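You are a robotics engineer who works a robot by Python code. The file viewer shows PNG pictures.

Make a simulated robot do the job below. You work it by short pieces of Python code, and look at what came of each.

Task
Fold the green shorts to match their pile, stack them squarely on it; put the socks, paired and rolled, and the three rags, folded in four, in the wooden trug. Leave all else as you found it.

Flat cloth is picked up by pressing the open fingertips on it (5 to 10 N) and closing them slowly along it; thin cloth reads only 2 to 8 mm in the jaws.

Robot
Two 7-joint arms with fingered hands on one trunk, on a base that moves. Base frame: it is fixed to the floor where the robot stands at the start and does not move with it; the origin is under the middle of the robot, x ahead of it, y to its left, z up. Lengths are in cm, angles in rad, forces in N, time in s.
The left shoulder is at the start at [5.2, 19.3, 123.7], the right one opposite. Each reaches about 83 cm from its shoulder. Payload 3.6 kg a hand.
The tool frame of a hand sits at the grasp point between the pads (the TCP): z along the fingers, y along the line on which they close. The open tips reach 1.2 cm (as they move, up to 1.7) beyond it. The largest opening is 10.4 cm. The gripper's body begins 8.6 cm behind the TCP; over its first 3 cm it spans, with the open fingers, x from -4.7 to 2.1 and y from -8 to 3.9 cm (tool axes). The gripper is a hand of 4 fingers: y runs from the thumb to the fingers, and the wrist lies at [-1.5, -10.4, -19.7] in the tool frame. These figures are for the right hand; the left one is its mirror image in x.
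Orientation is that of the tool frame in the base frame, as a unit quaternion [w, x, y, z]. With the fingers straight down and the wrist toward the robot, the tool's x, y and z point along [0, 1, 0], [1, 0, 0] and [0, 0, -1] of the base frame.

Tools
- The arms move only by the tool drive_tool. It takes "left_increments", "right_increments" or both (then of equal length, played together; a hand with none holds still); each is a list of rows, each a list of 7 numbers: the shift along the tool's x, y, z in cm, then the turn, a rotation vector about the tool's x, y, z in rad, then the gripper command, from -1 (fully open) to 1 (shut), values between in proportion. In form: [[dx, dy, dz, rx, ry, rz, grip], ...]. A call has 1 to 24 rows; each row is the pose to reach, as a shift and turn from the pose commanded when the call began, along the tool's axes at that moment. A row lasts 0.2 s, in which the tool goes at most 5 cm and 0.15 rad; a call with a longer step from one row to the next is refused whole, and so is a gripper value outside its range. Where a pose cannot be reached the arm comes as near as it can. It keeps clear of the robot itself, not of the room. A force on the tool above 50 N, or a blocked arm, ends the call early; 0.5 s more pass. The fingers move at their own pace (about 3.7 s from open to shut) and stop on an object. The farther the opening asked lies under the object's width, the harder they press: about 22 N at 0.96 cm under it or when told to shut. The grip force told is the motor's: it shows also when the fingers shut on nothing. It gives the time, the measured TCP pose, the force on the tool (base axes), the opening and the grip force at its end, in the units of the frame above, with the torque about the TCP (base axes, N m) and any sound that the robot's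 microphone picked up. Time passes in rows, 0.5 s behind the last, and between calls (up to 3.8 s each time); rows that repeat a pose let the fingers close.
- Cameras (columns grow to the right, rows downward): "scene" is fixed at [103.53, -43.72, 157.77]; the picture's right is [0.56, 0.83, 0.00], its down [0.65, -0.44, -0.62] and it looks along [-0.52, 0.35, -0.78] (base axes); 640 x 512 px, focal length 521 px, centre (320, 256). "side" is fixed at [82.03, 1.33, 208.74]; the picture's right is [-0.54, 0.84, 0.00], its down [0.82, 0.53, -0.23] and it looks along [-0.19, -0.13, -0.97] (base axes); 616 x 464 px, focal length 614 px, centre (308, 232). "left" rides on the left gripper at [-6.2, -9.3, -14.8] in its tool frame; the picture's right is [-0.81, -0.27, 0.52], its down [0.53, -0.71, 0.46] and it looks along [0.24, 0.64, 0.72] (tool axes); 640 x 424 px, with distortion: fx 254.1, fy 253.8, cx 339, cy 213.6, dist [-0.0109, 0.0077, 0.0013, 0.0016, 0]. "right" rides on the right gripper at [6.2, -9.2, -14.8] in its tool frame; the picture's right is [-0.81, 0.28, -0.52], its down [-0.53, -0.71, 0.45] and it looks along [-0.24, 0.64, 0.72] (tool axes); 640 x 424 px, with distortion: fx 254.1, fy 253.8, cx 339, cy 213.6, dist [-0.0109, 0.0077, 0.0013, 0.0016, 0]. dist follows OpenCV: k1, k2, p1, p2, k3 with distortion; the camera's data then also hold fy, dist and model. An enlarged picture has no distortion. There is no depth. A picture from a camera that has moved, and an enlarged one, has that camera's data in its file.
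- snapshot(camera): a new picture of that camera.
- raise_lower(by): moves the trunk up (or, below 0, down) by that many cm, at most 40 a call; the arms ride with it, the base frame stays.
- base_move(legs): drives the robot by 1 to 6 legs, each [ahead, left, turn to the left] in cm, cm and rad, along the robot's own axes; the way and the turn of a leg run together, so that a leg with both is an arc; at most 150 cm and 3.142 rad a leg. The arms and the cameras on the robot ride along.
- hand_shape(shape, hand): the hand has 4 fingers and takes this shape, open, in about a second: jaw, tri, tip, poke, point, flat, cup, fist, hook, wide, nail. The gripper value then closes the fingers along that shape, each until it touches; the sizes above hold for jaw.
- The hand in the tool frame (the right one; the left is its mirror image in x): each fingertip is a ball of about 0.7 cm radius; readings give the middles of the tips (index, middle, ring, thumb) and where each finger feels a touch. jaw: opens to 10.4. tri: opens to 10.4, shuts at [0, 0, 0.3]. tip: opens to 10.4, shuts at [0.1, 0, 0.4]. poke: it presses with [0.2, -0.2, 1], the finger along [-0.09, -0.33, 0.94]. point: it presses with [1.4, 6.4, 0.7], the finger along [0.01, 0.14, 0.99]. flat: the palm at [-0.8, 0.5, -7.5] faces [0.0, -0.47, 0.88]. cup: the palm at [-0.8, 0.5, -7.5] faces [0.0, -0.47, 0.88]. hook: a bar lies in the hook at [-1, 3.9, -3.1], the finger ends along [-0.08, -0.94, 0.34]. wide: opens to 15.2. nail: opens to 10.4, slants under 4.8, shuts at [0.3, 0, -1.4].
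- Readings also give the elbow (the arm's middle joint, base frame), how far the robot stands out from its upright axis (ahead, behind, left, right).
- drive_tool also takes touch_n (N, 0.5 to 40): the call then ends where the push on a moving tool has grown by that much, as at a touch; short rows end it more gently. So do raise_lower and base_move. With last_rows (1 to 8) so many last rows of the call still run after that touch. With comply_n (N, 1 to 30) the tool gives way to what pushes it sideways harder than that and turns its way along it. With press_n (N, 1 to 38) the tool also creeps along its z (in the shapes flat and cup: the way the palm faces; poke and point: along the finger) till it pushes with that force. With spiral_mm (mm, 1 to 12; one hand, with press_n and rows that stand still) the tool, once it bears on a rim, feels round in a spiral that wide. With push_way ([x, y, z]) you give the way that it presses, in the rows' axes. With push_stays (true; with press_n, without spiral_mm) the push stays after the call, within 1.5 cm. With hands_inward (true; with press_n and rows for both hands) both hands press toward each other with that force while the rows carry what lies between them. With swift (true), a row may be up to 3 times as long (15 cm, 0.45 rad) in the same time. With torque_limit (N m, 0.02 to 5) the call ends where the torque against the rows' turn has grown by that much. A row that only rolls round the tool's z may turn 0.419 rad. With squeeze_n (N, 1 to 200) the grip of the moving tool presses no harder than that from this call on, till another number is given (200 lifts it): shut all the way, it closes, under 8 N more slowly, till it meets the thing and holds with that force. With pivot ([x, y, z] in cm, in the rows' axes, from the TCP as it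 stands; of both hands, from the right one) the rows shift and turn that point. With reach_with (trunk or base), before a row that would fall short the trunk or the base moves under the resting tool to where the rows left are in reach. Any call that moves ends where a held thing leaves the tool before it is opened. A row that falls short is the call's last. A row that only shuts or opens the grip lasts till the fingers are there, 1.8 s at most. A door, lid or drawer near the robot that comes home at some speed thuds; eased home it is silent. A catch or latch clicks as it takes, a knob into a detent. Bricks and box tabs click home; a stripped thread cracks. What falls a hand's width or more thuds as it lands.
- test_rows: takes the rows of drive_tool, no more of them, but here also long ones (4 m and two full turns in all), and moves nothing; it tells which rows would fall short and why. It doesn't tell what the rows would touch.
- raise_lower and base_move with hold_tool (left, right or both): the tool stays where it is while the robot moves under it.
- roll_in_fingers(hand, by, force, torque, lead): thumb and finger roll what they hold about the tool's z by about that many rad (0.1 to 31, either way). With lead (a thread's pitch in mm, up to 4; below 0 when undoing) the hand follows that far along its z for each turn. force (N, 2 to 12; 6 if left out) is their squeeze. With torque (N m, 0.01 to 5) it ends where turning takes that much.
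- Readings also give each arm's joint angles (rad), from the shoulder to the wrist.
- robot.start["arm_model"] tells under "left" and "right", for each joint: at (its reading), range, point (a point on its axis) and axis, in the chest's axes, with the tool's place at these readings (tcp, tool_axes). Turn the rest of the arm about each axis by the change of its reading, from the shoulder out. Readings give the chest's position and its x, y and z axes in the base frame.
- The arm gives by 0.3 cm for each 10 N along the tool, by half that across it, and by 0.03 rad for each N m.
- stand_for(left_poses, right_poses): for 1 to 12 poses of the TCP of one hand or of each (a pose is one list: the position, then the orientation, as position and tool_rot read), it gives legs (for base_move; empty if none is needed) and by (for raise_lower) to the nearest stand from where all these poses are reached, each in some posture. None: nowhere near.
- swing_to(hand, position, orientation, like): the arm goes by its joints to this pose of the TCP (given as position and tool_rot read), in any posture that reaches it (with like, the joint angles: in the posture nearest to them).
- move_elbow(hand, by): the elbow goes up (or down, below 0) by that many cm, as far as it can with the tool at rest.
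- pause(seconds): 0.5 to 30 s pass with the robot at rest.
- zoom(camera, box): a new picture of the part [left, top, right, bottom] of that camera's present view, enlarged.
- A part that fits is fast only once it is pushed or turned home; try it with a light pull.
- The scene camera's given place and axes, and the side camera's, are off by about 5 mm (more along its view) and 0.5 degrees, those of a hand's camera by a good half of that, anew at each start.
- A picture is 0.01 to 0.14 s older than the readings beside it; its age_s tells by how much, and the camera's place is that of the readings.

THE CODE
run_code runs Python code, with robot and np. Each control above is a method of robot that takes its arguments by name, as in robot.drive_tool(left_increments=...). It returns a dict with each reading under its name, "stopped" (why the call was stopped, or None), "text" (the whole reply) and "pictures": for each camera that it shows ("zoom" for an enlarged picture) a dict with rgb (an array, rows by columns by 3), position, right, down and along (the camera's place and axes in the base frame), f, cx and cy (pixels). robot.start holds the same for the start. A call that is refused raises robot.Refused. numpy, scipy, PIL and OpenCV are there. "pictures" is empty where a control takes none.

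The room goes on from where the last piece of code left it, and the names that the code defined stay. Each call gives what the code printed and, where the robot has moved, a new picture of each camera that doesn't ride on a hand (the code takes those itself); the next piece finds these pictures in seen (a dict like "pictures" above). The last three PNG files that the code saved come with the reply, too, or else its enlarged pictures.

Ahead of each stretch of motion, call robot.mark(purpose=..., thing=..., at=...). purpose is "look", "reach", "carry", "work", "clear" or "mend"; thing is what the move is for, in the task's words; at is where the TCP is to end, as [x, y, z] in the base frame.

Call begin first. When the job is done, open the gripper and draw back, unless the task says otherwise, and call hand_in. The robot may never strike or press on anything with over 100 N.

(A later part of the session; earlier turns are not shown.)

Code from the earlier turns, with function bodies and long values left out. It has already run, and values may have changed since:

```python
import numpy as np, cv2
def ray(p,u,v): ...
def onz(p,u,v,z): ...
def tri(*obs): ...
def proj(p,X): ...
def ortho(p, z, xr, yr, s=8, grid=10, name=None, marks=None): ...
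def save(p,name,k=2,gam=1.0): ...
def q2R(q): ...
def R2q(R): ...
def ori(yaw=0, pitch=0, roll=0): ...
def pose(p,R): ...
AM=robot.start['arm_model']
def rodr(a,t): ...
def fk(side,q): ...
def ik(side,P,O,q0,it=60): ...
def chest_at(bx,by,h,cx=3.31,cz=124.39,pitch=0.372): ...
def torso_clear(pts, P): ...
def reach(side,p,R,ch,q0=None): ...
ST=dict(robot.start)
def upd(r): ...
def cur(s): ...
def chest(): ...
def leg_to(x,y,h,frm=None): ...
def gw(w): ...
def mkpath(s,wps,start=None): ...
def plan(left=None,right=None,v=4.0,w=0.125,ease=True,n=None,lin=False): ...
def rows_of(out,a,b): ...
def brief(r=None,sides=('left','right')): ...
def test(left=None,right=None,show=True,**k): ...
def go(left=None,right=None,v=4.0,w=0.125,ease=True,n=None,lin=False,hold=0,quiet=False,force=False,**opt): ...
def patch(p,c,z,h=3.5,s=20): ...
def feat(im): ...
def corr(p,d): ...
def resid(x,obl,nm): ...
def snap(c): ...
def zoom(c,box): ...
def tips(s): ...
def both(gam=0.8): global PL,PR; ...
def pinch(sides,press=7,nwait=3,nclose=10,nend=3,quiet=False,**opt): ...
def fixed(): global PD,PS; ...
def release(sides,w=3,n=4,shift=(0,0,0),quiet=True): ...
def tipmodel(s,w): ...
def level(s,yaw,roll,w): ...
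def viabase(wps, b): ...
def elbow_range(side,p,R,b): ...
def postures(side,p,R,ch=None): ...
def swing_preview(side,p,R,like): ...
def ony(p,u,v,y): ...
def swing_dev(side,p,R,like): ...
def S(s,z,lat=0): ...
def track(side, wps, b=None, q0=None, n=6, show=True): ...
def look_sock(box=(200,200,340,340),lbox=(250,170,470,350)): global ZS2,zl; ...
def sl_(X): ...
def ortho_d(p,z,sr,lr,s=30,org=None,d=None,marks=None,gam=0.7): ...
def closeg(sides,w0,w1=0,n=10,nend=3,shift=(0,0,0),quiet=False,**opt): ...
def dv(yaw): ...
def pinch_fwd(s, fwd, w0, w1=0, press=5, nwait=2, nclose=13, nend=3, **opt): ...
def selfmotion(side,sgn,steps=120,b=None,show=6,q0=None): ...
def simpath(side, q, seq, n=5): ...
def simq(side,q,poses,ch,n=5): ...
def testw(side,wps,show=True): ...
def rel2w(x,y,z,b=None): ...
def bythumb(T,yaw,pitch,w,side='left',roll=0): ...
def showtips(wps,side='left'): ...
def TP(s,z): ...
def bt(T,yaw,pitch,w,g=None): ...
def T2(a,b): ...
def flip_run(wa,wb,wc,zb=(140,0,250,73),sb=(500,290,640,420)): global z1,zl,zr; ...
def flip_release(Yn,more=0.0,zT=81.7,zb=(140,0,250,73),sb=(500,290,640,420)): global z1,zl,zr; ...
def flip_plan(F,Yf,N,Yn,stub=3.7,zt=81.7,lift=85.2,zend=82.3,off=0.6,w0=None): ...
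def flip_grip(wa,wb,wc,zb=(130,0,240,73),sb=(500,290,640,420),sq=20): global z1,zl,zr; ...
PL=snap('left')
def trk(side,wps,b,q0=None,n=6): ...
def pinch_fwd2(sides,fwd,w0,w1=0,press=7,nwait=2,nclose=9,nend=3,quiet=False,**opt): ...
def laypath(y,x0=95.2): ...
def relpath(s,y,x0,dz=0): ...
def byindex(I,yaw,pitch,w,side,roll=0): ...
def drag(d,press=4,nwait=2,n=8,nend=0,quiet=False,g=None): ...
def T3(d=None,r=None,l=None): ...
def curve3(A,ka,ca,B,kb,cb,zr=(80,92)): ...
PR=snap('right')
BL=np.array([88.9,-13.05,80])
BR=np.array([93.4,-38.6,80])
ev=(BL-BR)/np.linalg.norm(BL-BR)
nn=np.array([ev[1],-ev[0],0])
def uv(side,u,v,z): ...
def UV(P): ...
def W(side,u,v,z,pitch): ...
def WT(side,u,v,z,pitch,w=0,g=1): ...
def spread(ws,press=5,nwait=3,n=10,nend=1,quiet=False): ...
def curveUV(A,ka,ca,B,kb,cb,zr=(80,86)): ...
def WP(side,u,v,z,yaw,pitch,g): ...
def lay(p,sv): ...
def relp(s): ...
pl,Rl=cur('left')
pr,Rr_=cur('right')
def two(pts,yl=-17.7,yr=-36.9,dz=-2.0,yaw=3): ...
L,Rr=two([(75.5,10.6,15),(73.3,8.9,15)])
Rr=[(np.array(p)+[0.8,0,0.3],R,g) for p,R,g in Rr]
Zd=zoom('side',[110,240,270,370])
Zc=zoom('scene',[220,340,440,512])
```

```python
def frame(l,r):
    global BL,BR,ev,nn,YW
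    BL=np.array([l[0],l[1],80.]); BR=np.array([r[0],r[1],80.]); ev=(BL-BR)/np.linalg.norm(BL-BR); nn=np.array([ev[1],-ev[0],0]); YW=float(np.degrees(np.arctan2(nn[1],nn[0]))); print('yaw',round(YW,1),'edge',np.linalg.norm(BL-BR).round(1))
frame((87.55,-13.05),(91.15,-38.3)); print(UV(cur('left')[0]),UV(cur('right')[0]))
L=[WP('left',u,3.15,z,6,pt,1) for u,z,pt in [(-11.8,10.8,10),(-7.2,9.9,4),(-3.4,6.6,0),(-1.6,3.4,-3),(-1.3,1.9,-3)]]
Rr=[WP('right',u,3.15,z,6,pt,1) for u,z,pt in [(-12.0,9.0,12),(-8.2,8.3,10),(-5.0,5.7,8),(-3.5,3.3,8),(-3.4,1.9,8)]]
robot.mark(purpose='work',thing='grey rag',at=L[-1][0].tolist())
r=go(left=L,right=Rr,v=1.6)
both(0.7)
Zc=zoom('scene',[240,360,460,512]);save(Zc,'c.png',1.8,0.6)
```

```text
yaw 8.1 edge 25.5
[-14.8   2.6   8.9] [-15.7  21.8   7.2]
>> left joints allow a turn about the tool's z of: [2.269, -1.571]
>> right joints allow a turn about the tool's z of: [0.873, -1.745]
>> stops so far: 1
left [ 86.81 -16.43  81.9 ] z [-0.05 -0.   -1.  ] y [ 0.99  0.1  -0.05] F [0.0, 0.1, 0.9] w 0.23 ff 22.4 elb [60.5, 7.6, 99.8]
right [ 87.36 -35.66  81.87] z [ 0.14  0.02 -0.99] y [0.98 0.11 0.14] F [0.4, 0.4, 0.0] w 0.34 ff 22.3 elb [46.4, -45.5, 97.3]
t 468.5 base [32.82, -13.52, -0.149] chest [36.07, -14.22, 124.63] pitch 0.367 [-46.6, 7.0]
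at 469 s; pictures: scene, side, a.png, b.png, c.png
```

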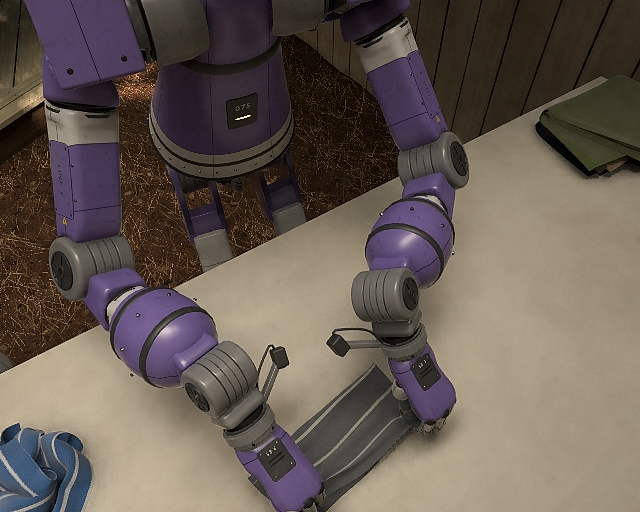

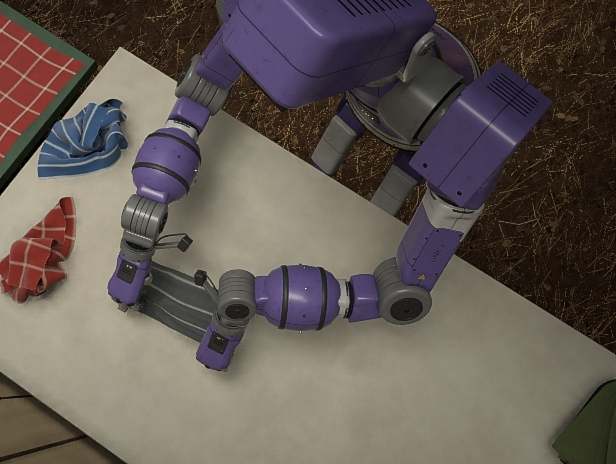

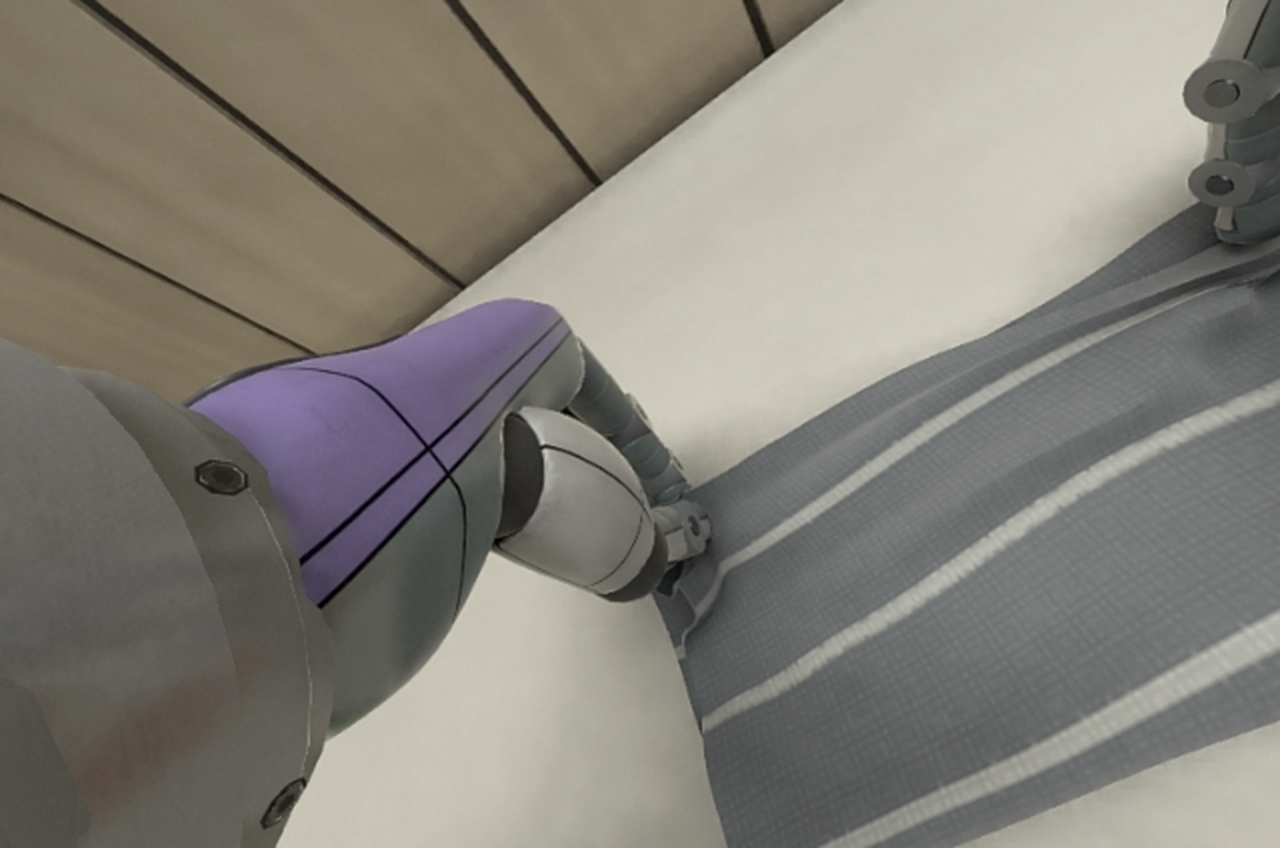

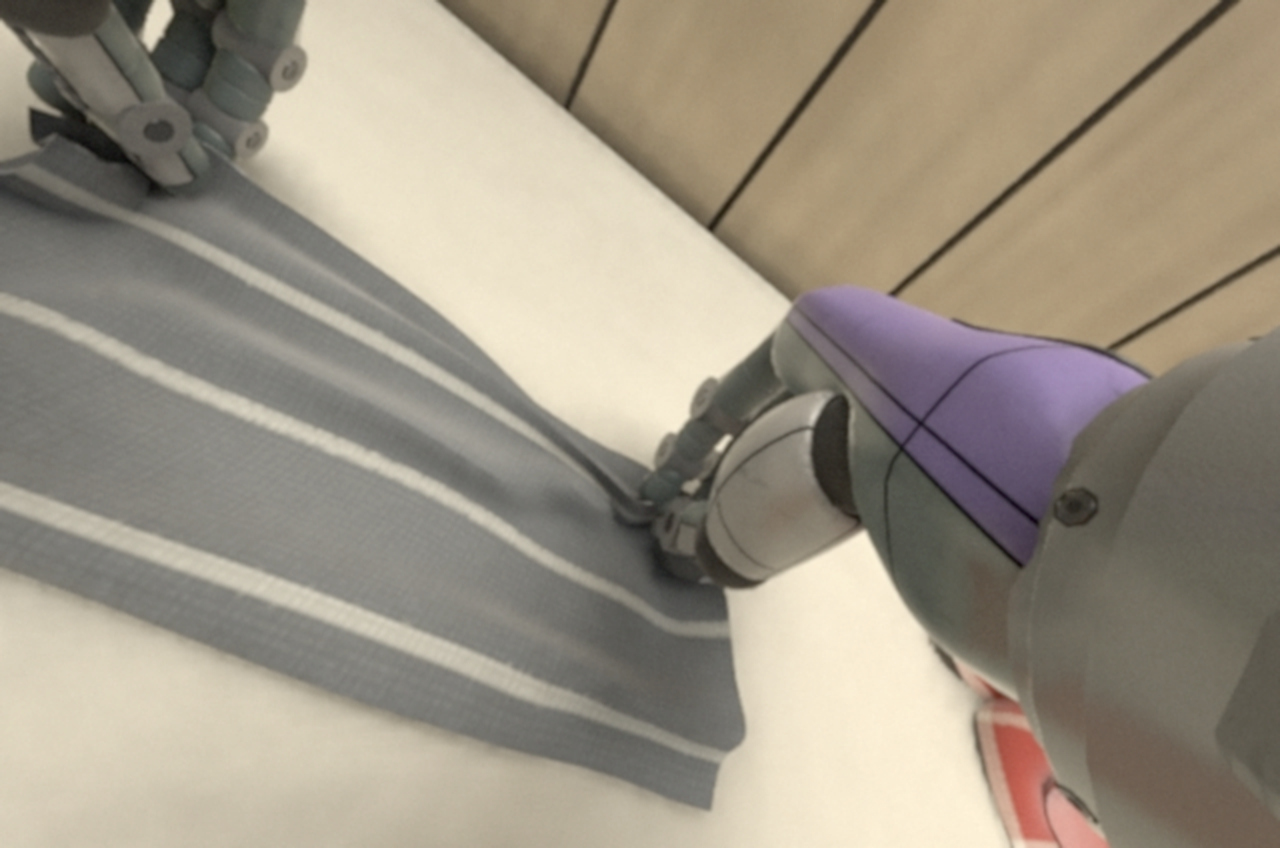

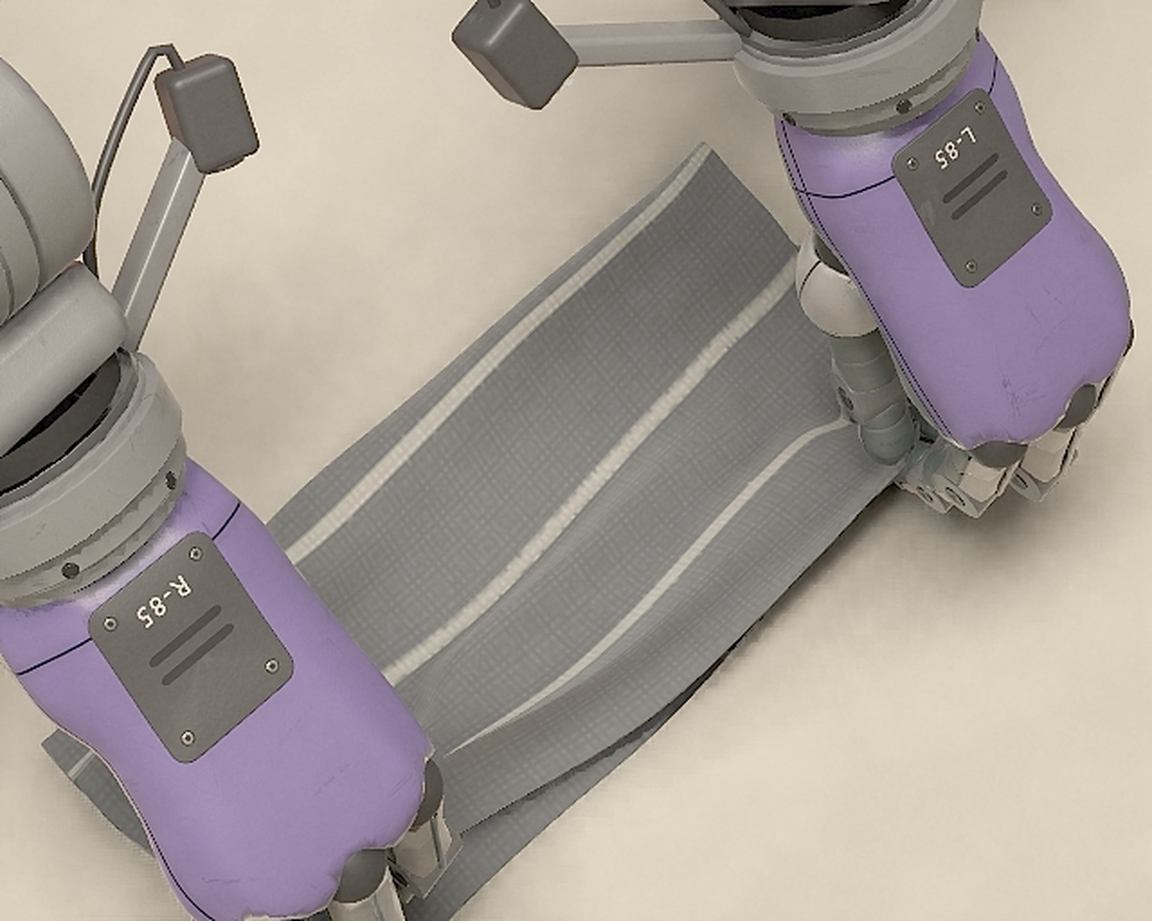

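```python
import inspect
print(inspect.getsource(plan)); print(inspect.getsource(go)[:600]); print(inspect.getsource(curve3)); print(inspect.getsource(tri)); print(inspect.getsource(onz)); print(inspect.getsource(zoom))
both(0.8); fixed(); brief()
print(tips('left'),tips('right'))
u,v,_=proj(PD,np.array([82,-25,80.]))
print(u,v)
Z=zoom('side',[u-90,v-90,u+90,v+90]); ortho(Z,80.5,(65,100),(-45,-5),s=22,grid=5,name='c.png')
```

```text
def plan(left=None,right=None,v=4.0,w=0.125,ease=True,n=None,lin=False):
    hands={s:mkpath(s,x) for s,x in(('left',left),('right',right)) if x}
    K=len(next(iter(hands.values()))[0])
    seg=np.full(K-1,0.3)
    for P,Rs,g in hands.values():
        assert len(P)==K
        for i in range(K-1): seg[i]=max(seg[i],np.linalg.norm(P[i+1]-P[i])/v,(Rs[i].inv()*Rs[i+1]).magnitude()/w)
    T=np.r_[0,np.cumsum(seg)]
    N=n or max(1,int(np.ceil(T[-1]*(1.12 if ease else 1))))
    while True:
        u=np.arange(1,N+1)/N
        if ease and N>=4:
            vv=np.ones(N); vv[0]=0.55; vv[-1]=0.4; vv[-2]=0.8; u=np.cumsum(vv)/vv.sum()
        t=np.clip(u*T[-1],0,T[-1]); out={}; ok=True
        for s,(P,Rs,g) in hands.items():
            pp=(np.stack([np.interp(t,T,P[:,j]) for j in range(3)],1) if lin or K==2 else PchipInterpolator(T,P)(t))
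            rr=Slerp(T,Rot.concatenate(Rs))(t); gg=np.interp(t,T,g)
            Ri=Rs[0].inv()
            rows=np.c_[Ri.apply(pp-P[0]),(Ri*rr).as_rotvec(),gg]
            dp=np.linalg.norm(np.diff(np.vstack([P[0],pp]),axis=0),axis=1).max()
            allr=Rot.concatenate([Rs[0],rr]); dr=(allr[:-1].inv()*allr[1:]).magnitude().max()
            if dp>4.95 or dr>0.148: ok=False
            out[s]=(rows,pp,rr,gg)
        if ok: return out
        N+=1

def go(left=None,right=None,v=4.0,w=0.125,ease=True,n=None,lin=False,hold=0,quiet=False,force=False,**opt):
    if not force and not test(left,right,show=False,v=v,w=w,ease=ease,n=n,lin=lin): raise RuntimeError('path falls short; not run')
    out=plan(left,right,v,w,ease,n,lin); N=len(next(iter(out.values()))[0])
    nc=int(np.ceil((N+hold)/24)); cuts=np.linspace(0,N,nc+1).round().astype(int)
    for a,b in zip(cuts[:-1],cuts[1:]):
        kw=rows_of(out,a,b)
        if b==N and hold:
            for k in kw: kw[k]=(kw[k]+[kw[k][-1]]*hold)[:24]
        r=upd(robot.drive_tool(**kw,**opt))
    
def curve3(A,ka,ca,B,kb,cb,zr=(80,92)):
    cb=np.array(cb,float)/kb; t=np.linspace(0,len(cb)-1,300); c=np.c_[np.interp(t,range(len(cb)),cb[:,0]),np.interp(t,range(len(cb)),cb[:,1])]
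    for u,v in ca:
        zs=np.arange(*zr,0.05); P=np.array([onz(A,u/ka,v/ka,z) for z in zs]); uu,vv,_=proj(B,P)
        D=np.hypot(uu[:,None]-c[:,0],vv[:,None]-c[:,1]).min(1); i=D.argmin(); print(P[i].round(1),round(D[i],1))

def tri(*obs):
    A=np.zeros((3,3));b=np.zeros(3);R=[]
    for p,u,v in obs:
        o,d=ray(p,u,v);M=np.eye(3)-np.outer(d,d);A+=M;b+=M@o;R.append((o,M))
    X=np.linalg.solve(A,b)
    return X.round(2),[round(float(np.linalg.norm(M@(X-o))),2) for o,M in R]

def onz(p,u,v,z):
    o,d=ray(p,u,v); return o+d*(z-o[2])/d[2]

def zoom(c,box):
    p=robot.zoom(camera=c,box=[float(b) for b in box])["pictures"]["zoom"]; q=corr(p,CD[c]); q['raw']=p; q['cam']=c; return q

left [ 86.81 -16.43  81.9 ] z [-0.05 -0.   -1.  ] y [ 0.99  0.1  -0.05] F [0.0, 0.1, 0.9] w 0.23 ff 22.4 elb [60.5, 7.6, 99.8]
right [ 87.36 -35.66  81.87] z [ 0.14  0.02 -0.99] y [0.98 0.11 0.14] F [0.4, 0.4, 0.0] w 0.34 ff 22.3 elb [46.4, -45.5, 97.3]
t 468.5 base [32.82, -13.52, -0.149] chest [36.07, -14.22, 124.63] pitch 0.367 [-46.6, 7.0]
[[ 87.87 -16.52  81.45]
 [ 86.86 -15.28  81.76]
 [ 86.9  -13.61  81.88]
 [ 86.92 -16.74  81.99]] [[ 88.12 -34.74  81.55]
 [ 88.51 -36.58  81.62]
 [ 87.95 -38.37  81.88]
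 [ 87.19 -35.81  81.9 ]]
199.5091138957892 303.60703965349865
at 469 s; pictures: a.png, b.png, c.png
```

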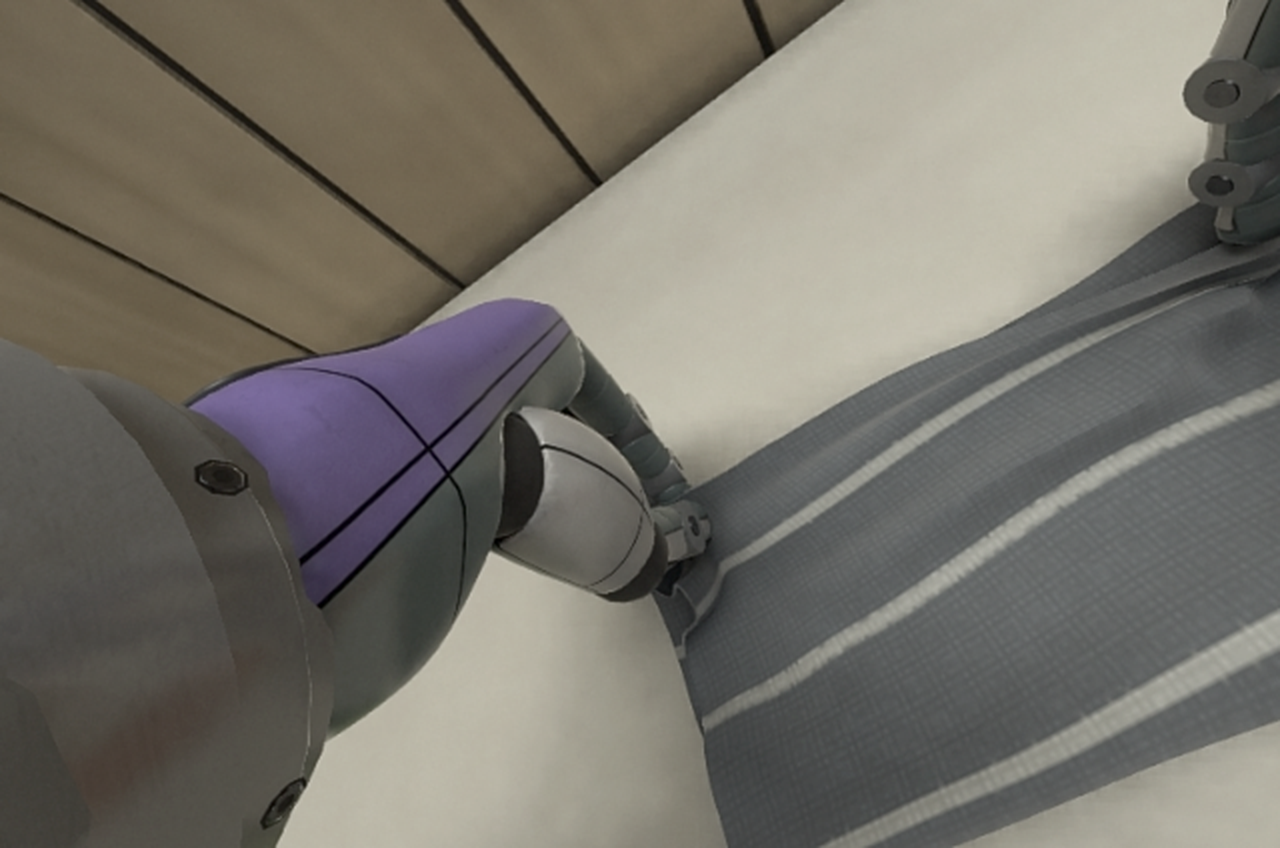

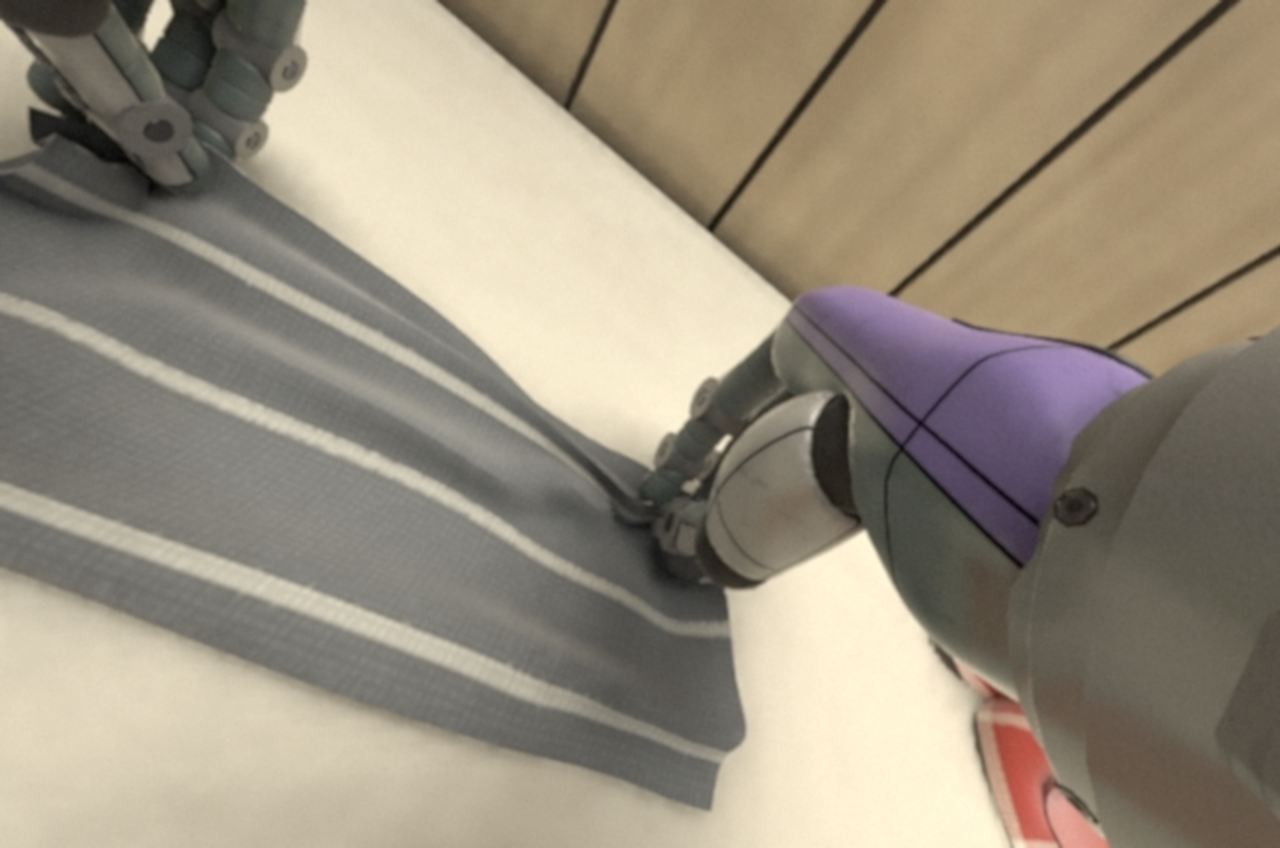

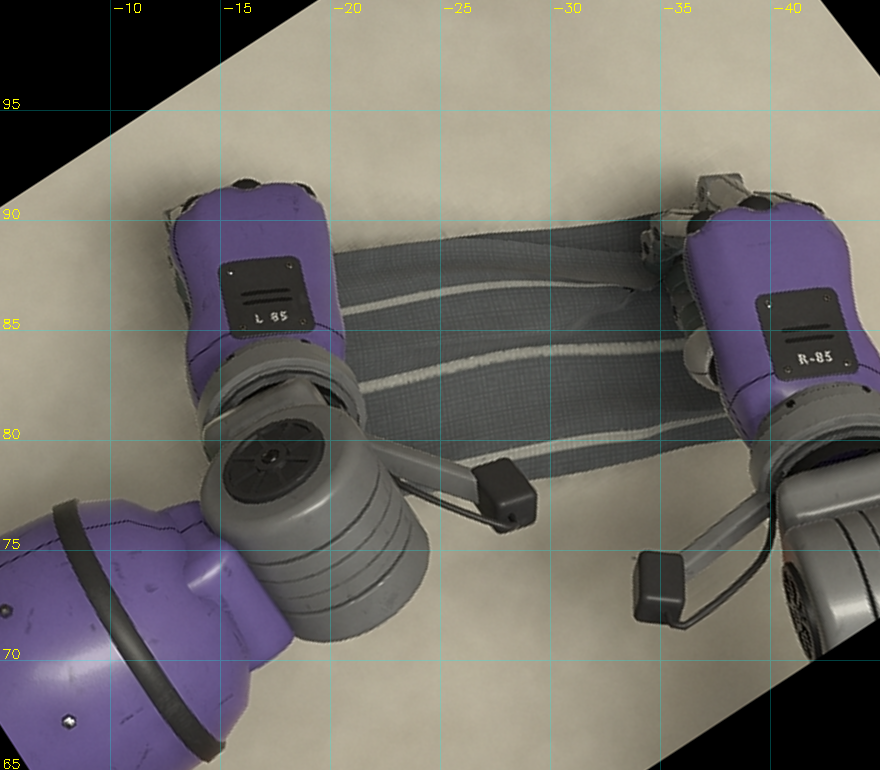

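```python
pl,Rl=cur('left'); pr,Rr=cur('right')
robot.mark(purpose='clear',thing='grey rag',at=(pl+[0.5,0,4]).tolist())
r=release(['left','right'],w=3.2,n=5,shift=tuple(nn*0.6+[0,0,0.3]))
brief(r)
both(0.8)
```

```text
>> left joints allow a turn about the tool's z of: [2.094, -1.396]
>> right joints allow a turn about the tool's z of: [0.873, -1.745]
>> stops so far: 1
left [ 87.35 -16.28  82.25] z [-0.05 -0.   -1.  ] y [ 0.99  0.1  -0.05] F [0.1, 0.2, 0.0] w 3.29 ff 0.0 elb [60.8, 7.6, 100.0]
right [ 87.93 -35.63  82.2 ] z [ 0.14  0.02 -0.99] y [0.98 0.11 0.14] F [0.2, -0.1, -0.2] w 3.24 ff 0.1 elb [47.0, -45.4, 97.5]
t 469.9 base [32.82, -13.52, -0.149] chest [36.07, -14.21, 124.63] pitch 0.367 [-46.6, 7.0]
at 470 s; pictures: scene, side, a.png, b.png
```

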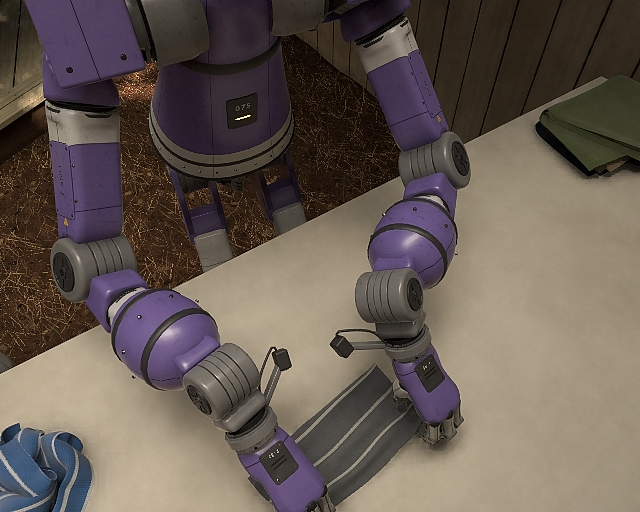

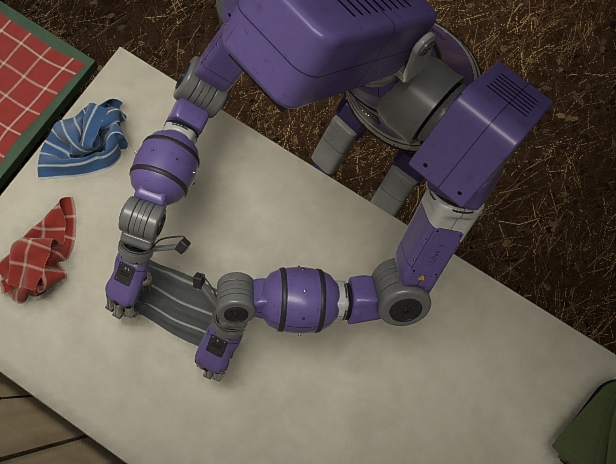

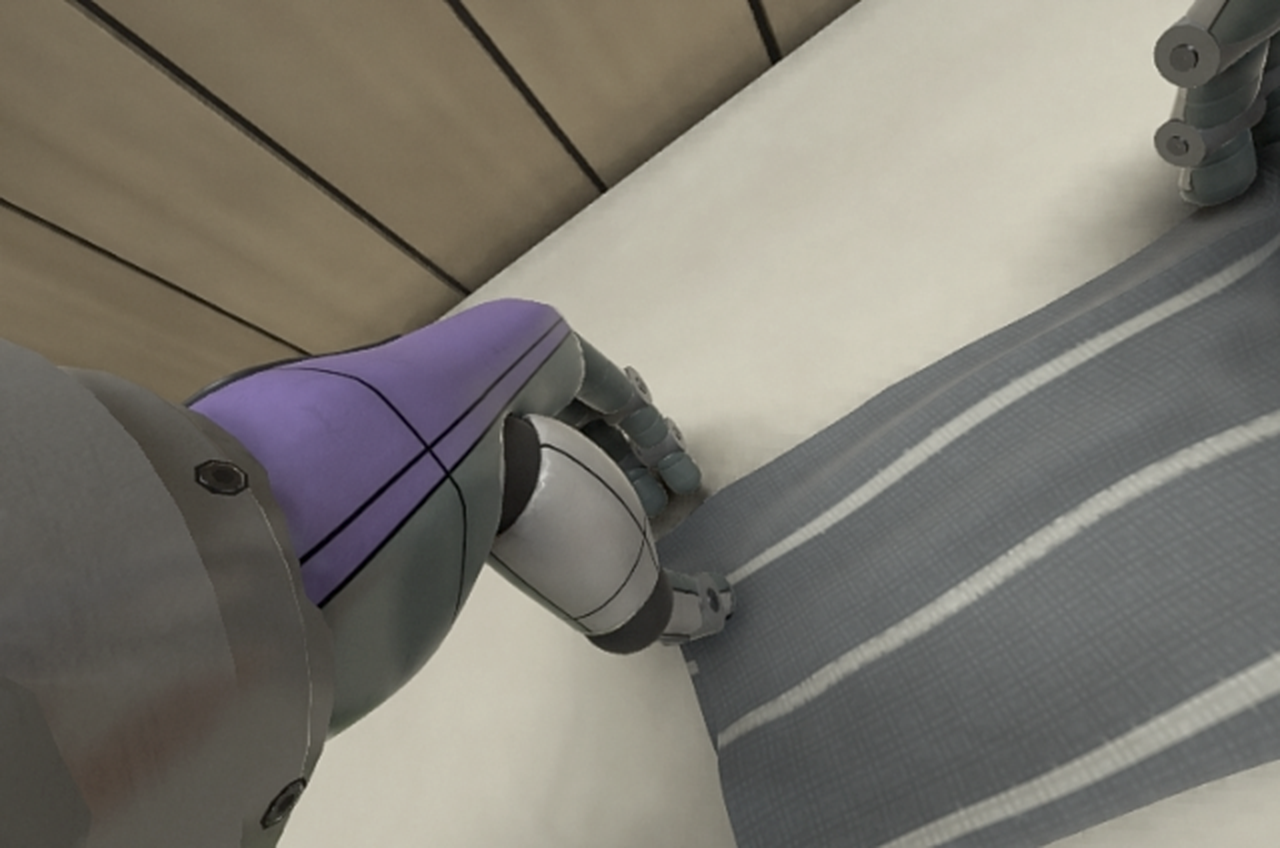

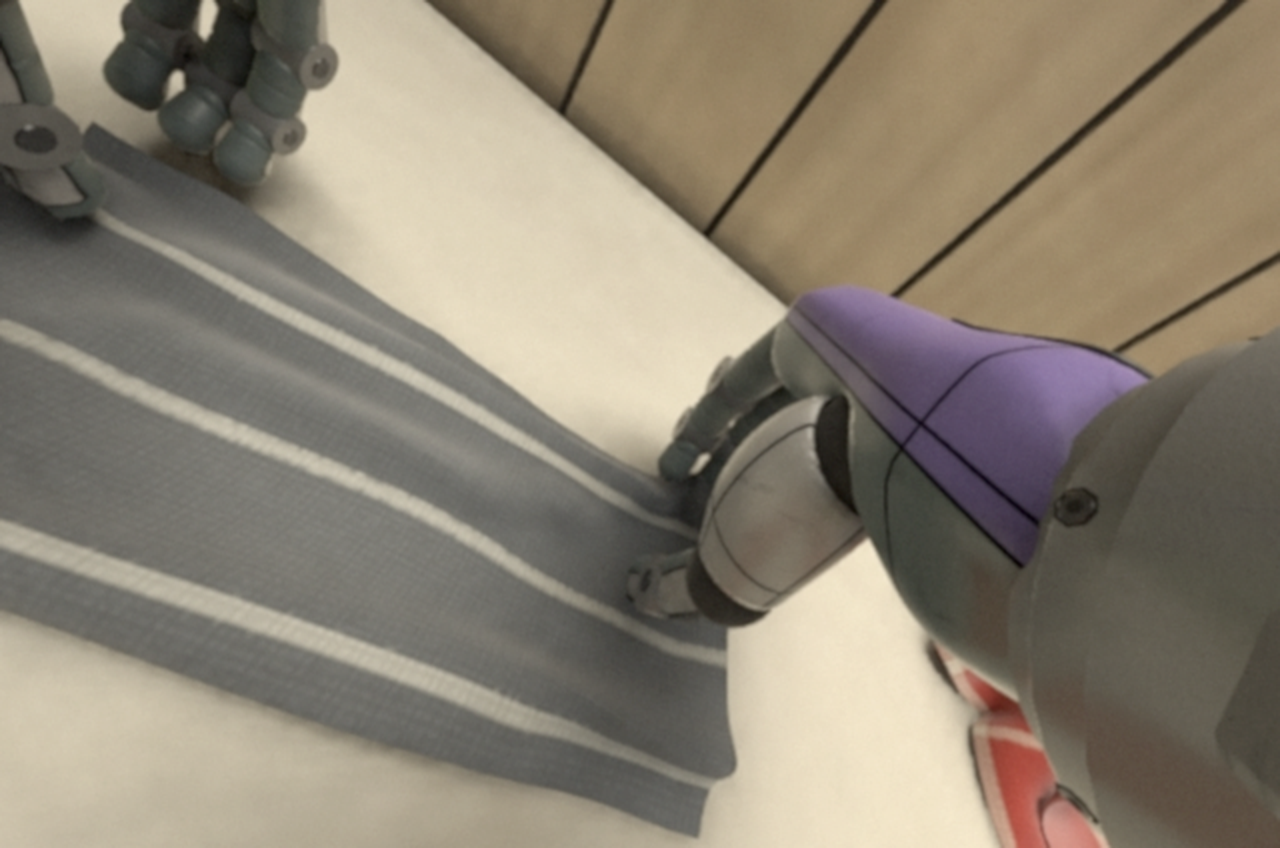

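```python
for nme,p,pts in [('L',PL,[(688,660),(718,745),(735,845),(1278,765),(890,845),(720,487),(890,385)]),('R',PR,[(725,630),(735,770),(697,836),(95,123),(0,610),(300,727),(440,335),(650,475)])]:
    for u,v in pts:
        P=onz(p,u/2,v/2,80.6); print(nme,(u,v),P.round(1),UV(P))
print(ST['left_joint angles'],ST['right_joint angles'])
print([np.round(x,2).tolist() for x in AM['left']['range']])
```

```text
L (688, 660) [ 83.6 -14.5  80.6] [-4.1  0.8  0.6]
L (718, 745) [ 80.9 -14.8  80.6] [-6.8  0.8  0.6]
L (735, 845) [ 78.5 -14.7  80.6] [-9.2  0.3  0.6]
L (1278, 765) [ 77.8 -27.1  80.6] [-11.7  12.5   0.6]
L (890, 845) [ 77.8 -19.   80.6] [-10.5   4.5   0.6]
L (720, 487) [ 89.2 -17.5  80.6] [1.  4.6 0.6]
L (890, 385) [ 89.9 -24.8  80.6] [ 0.6 11.9  0.6]
R (725, 630) [ 86.3 -39.8  80.6] [-5.  26.3  0.6]
R (735, 770) [ 82.2 -41.3  80.6] [-9.3 27.3  0.6]
R (697, 836) [ 80.1 -40.5  80.6] [-11.2  26.1   0.6]
R (95, 123) [ 88.5 -12.9  80.6] [ 0.9 -0.1  0.6]
R (0, 610) [ 77.4 -24.3  80.6] [-11.6   9.7   0.6]
R (300, 727) [ 78.  -30.   80.6] [-11.8  15.4   0.6]
R (440, 335) [ 89.9 -24.7  80.6] [ 0.7 11.8  0.6]
R (650, 475) [ 90.5 -34.5  80.6] [-0.1 21.7  0.6]
[0.986, 0.267, -0.895, 1.532, 0.106, -1.459, 1.089] [0.757, 0.365, -0.468, 1.56, 0.344, -0.976, 0.211]
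[[-1.15, 2.97], [-0.4, 2.57], [-2.57, 2.57], [0.03, 2.51], [-2.86, 2.86], [-2.01, 2.01], [-3.0, 3.0]]
at 470 s; pictures: none, as the robot has not moved
```

```python
pl,Rl=cur('left'); pr,Rr=cur('right')
Cm=uv('left',-5.5,14.0,0); print(Cm)
yp=YW-90
L=[(pl+[0,0,3.5],ori(3,-2),gw(3.6)),(Cm+[0.5,2,8],ori(-55,0),gw(4.4)),(Cm+[0,0,5],ori(yp,0.5),gw(4.4))]
Rw=[(pr+[0,0,4],Rr,gw(3.2)),(np.array([80,-41,93.]),ori(6,8),gw(3.2)),(np.array([74,-44,97.]),ori(6,8),gw(3.2))]
q=track('left',L+[(Cm+[0,0,1.7],ori(yp,0.5),0),(Cm+[0,0,20],ori(yp,0.5),0),(np.array([88,-10,106.]),ori(-40,3),0),(np.array([92,8,108.]),ori(0,5),0)])
track('right',Rw)
test(L,Rw)
for b in [(34,40,-0.15),(34,42,0),(34,44,0.0),(35,42,0.1),(35,38,0.2)]:
    o,qq=trk('left',[(np.array([100,70,108.]),ori(0,5),0),(np.array([104,71,96.]),ori(0,5),0),(np.array([97,71,86.]),ori(0,10),0),(np.array([93,71,83.]),ori(0,10),0)],b,q0=q)
    cp,C=chest_at(*b); _,_,_,pts=fk('left',qq) if False else (0,0,0,None)
    print(b,o,qq.round(2))
    track('left',[(np.array([104,71,96.]),ori(0,5),0),(np.array([93,71,83.]),ori(0,10),0)],b,q0=qq)
```

```text
[ 84.08111893 -27.68614922  80.        ]
[ 87. -16.  86.] err 0.0 [ 1.02  0.29 -0.88  1.63  0.15 -1.52  1.04] elb [ 62.   8. 101.] marg 0.48
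[ 85. -26.  88.] err 0.0 [ 1.19  0.32 -1.02  1.55  0.75 -1.12  0.16] elb [ 65.   8. 104.] marg 0.72
[ 84. -28.  85.] err 0.0 [ 1.25  0.24 -1.07  1.26  1.17 -1.03 -0.53] elb [ 66.   6. 105.] marg 0.64
[ 84. -28.  82.] err 0.0 [ 1.22  0.21 -1.08  1.17  1.17 -0.96 -0.61] elb [ 65.   5. 104.] marg 0.62
[ 84. -28. 100.] err 0.0 [ 1.46  0.28 -0.99  1.47  1.24 -1.29 -0.32] elb [ 69.   7. 111.] marg 0.69
[ 88. -10. 106.] err 0.0 [ 1.4   0.74 -0.81  1.89  1.03 -1.38  0.35] elb [ 66.  20. 113.] marg 0.62
[ 92.   8. 108.] err 0.0 [ 1.32  1.03 -0.68  1.91  0.85 -1.47  0.77] elb [ 60.  28. 116.] marg 0.54
[ 88. -36.  86.] err 0.0 [ 0.79  0.39 -0.45  1.66  0.37 -1.09  0.23] elb [ 48. -46.  98.] marg 0.79
[ 80. -41.  93.] err 0.0 [ 0.64  0.62 -0.28  2.05  0.55 -1.29  0.27] elb [ 42. -52. 100.] marg 0.46
[ 74. -44.  97.] err 0.0 [ 0.48  0.79 -0.07  2.27  0.71 -1.34  0.31] elb [ 37. -56. 102.] marg 0.24
N 15 | every row is in reach
(34, 40, -0.15) [(np.float64(0.0), np.float64(0.57)), (np.float64(0.0), np.float64(0.75)), (np.float64(0.0), np.float64(1.02)), (np.float64(0.0), np.float64(0.92))] [ 0.7   1.05 -0.64  1.6   0.49 -0.67  0.81]
[104.  71.  96.] err 0.0 [ 1.29  0.87 -0.72  1.21  0.86 -1.    0.33] elb [ 64.  78. 112.] marg 1.01
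[93. 71. 83.] err 0.0 [ 0.71  1.06 -0.66  1.6   0.49 -0.67  0.83] elb [ 54.  83. 109.] marg 0.92
(34, 42, 0) [(np.float64(0.0), np.float64(0.55)), (np.float64(0.0), np.float64(0.73)), (np.float64(0.0), np.float64(1.02)), (np.float64(0.0), np.float64(1.0))] [ 0.91  0.82 -0.77  1.52  0.47 -0.76  0.68]
[104.  71.  96.] err 0.0 [ 1.42  0.61 -0.81  1.07  0.79 -1.01  0.3 ] elb [ 63.  77. 112.] marg 1.0
[93. 71. 83.] err 0.0 [ 0.92  0.83 -0.78  1.52  0.47 -0.76  0.69] elb [ 53.  83. 105.] marg 1.0
(34, 44, 0.0) [(np.float64(0.0), np.float64(0.55)), (np.float64(0.0), np.float64(0.71)), (np.float64(0.0), np.float64(1.01)), (np.float64(0.0), np.float64(0.97))] [ 0.92  0.8  -0.8   1.54  0.42 -0.8   0.73]
[104.  71.  96.] err 0.0 [ 1.42  0.59 -0.83  1.1   0.75 -1.03  0.35] elb [ 64.  79. 112.] marg 0.98
[93. 71. 83.] err 0.0 [ 0.93  0.8  -0.81  1.54  0.42 -0.79  0.74] elb [ 53.  84. 105.] marg 0.97
(35, 42, 0.1) [(np.float64(0.0), np.float64(0.54)), (np.float64(0.0), np.float64(0.73)), (np.float64(0.0), np.float64(0.92)), (np.float64(0.0), np.float64(1.04))] [ 0.98  0.71 -0.83  1.48  0.47 -0.78  0.61]
[104.  71.  96.] err 0.0 [ 1.47  0.48 -0.86  1.    0.78 -1.    0.27] elb [ 63.  77. 112.] marg 0.88
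[93. 71. 83.] err 0.0 [ 0.99  0.72 -0.84  1.48  0.47 -0.77  0.62] elb [ 52.  82. 104.] marg 1.04
(35, 38, 0.2) [(np.float64(0.0), np.float64(0.55)), (np.float64(0.0), np.float64(0.69)), (np.float64(0.0), np.float64(0.78)), (np.float64(0.0), np.float64(0.96))] [ 1.06  0.62 -0.84  1.32  0.6  -0.72  0.4 ]
[104.  71.  96.] err 0.0 [ 1.56  0.33 -0.86  0.73  0.86 -0.92  0.05] elb [ 63.  71. 114.] marg 0.69
[93. 71. 83.] err 0.0 [ 1.07  0.63 -0.85  1.32  0.6  -0.72  0.41] elb [ 51.  78. 105.] marg 1.03
at 470 s; pictures: scene, side
```

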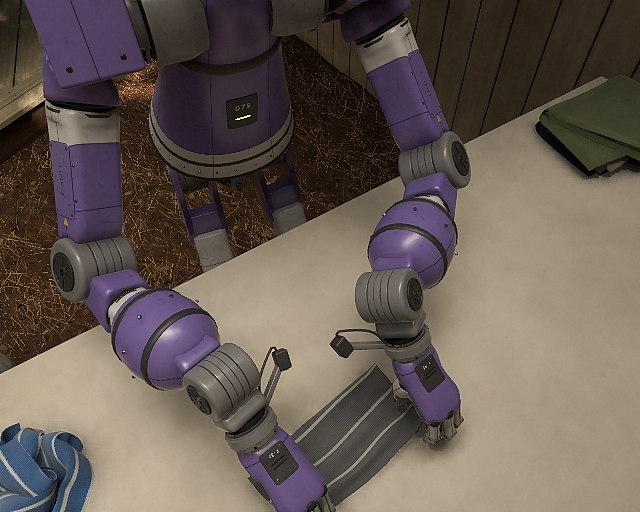

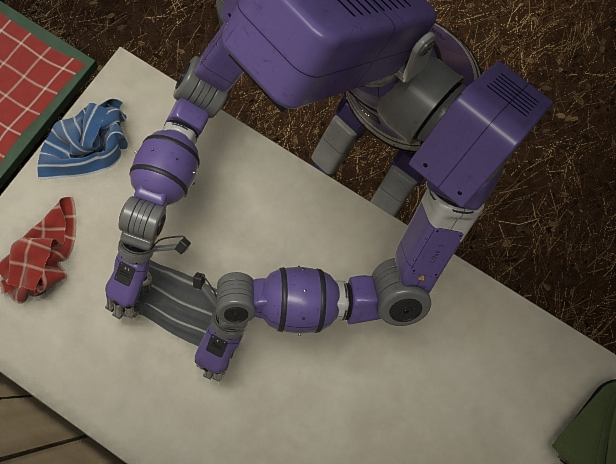

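```python
Rw=[(pr+[0,0,4],Rr,gw(3.2)),(np.array([83,-41,92.]),ori(6,8),gw(3.2)),(np.array([79,-44,95.]),ori(6,8),gw(3.2))]
L[-1]=(Cm+[0,0,4],ori(yp,0.5),gw(4.4))
robot.mark(purpose='reach',thing='grey rag, middle of the folded strip',at=L[-1][0].tolist())
r=go(L,Rw)
both(0.8); fixed()
u,v,_=proj(PD,np.array([82,-25,80.]))
Z=zoom('side',[u-90,v-90,u+90,v+90]); ortho(Z,80.5,(65,100),(-45,-5),s=22,grid=5,name='c.png')
```

```text
>> left joints allow a turn about the tool's z of: [0.698, -2.443]
>> right joints allow a turn about the tool's z of: [2.094, -3.491]
>> stops so far: 1
left [ 84.07 -27.74  84.05] z [-0.   -0.01 -1.  ] y [ 0.14 -0.99  0.01] F [-0.2, 1.3, 0.5] w 4.36 ff 0.0 elb [65.9, 5.4, 105.1]
right [ 79.01 -43.98  95.03] z [ 0.14  0.01 -0.99] y [0.99 0.1  0.14] F [0.4, 0.0, -0.1] w 3.24 ff 0.0 elb [40.9, -54.6, 101.5]
t 473.4 base [32.82, -13.52, -0.149] chest [36.06, -14.21, 124.64] pitch 0.367 [-46.6, 7.0]
at 473 s; pictures: scene, side, a.png, b.png, c.png
```

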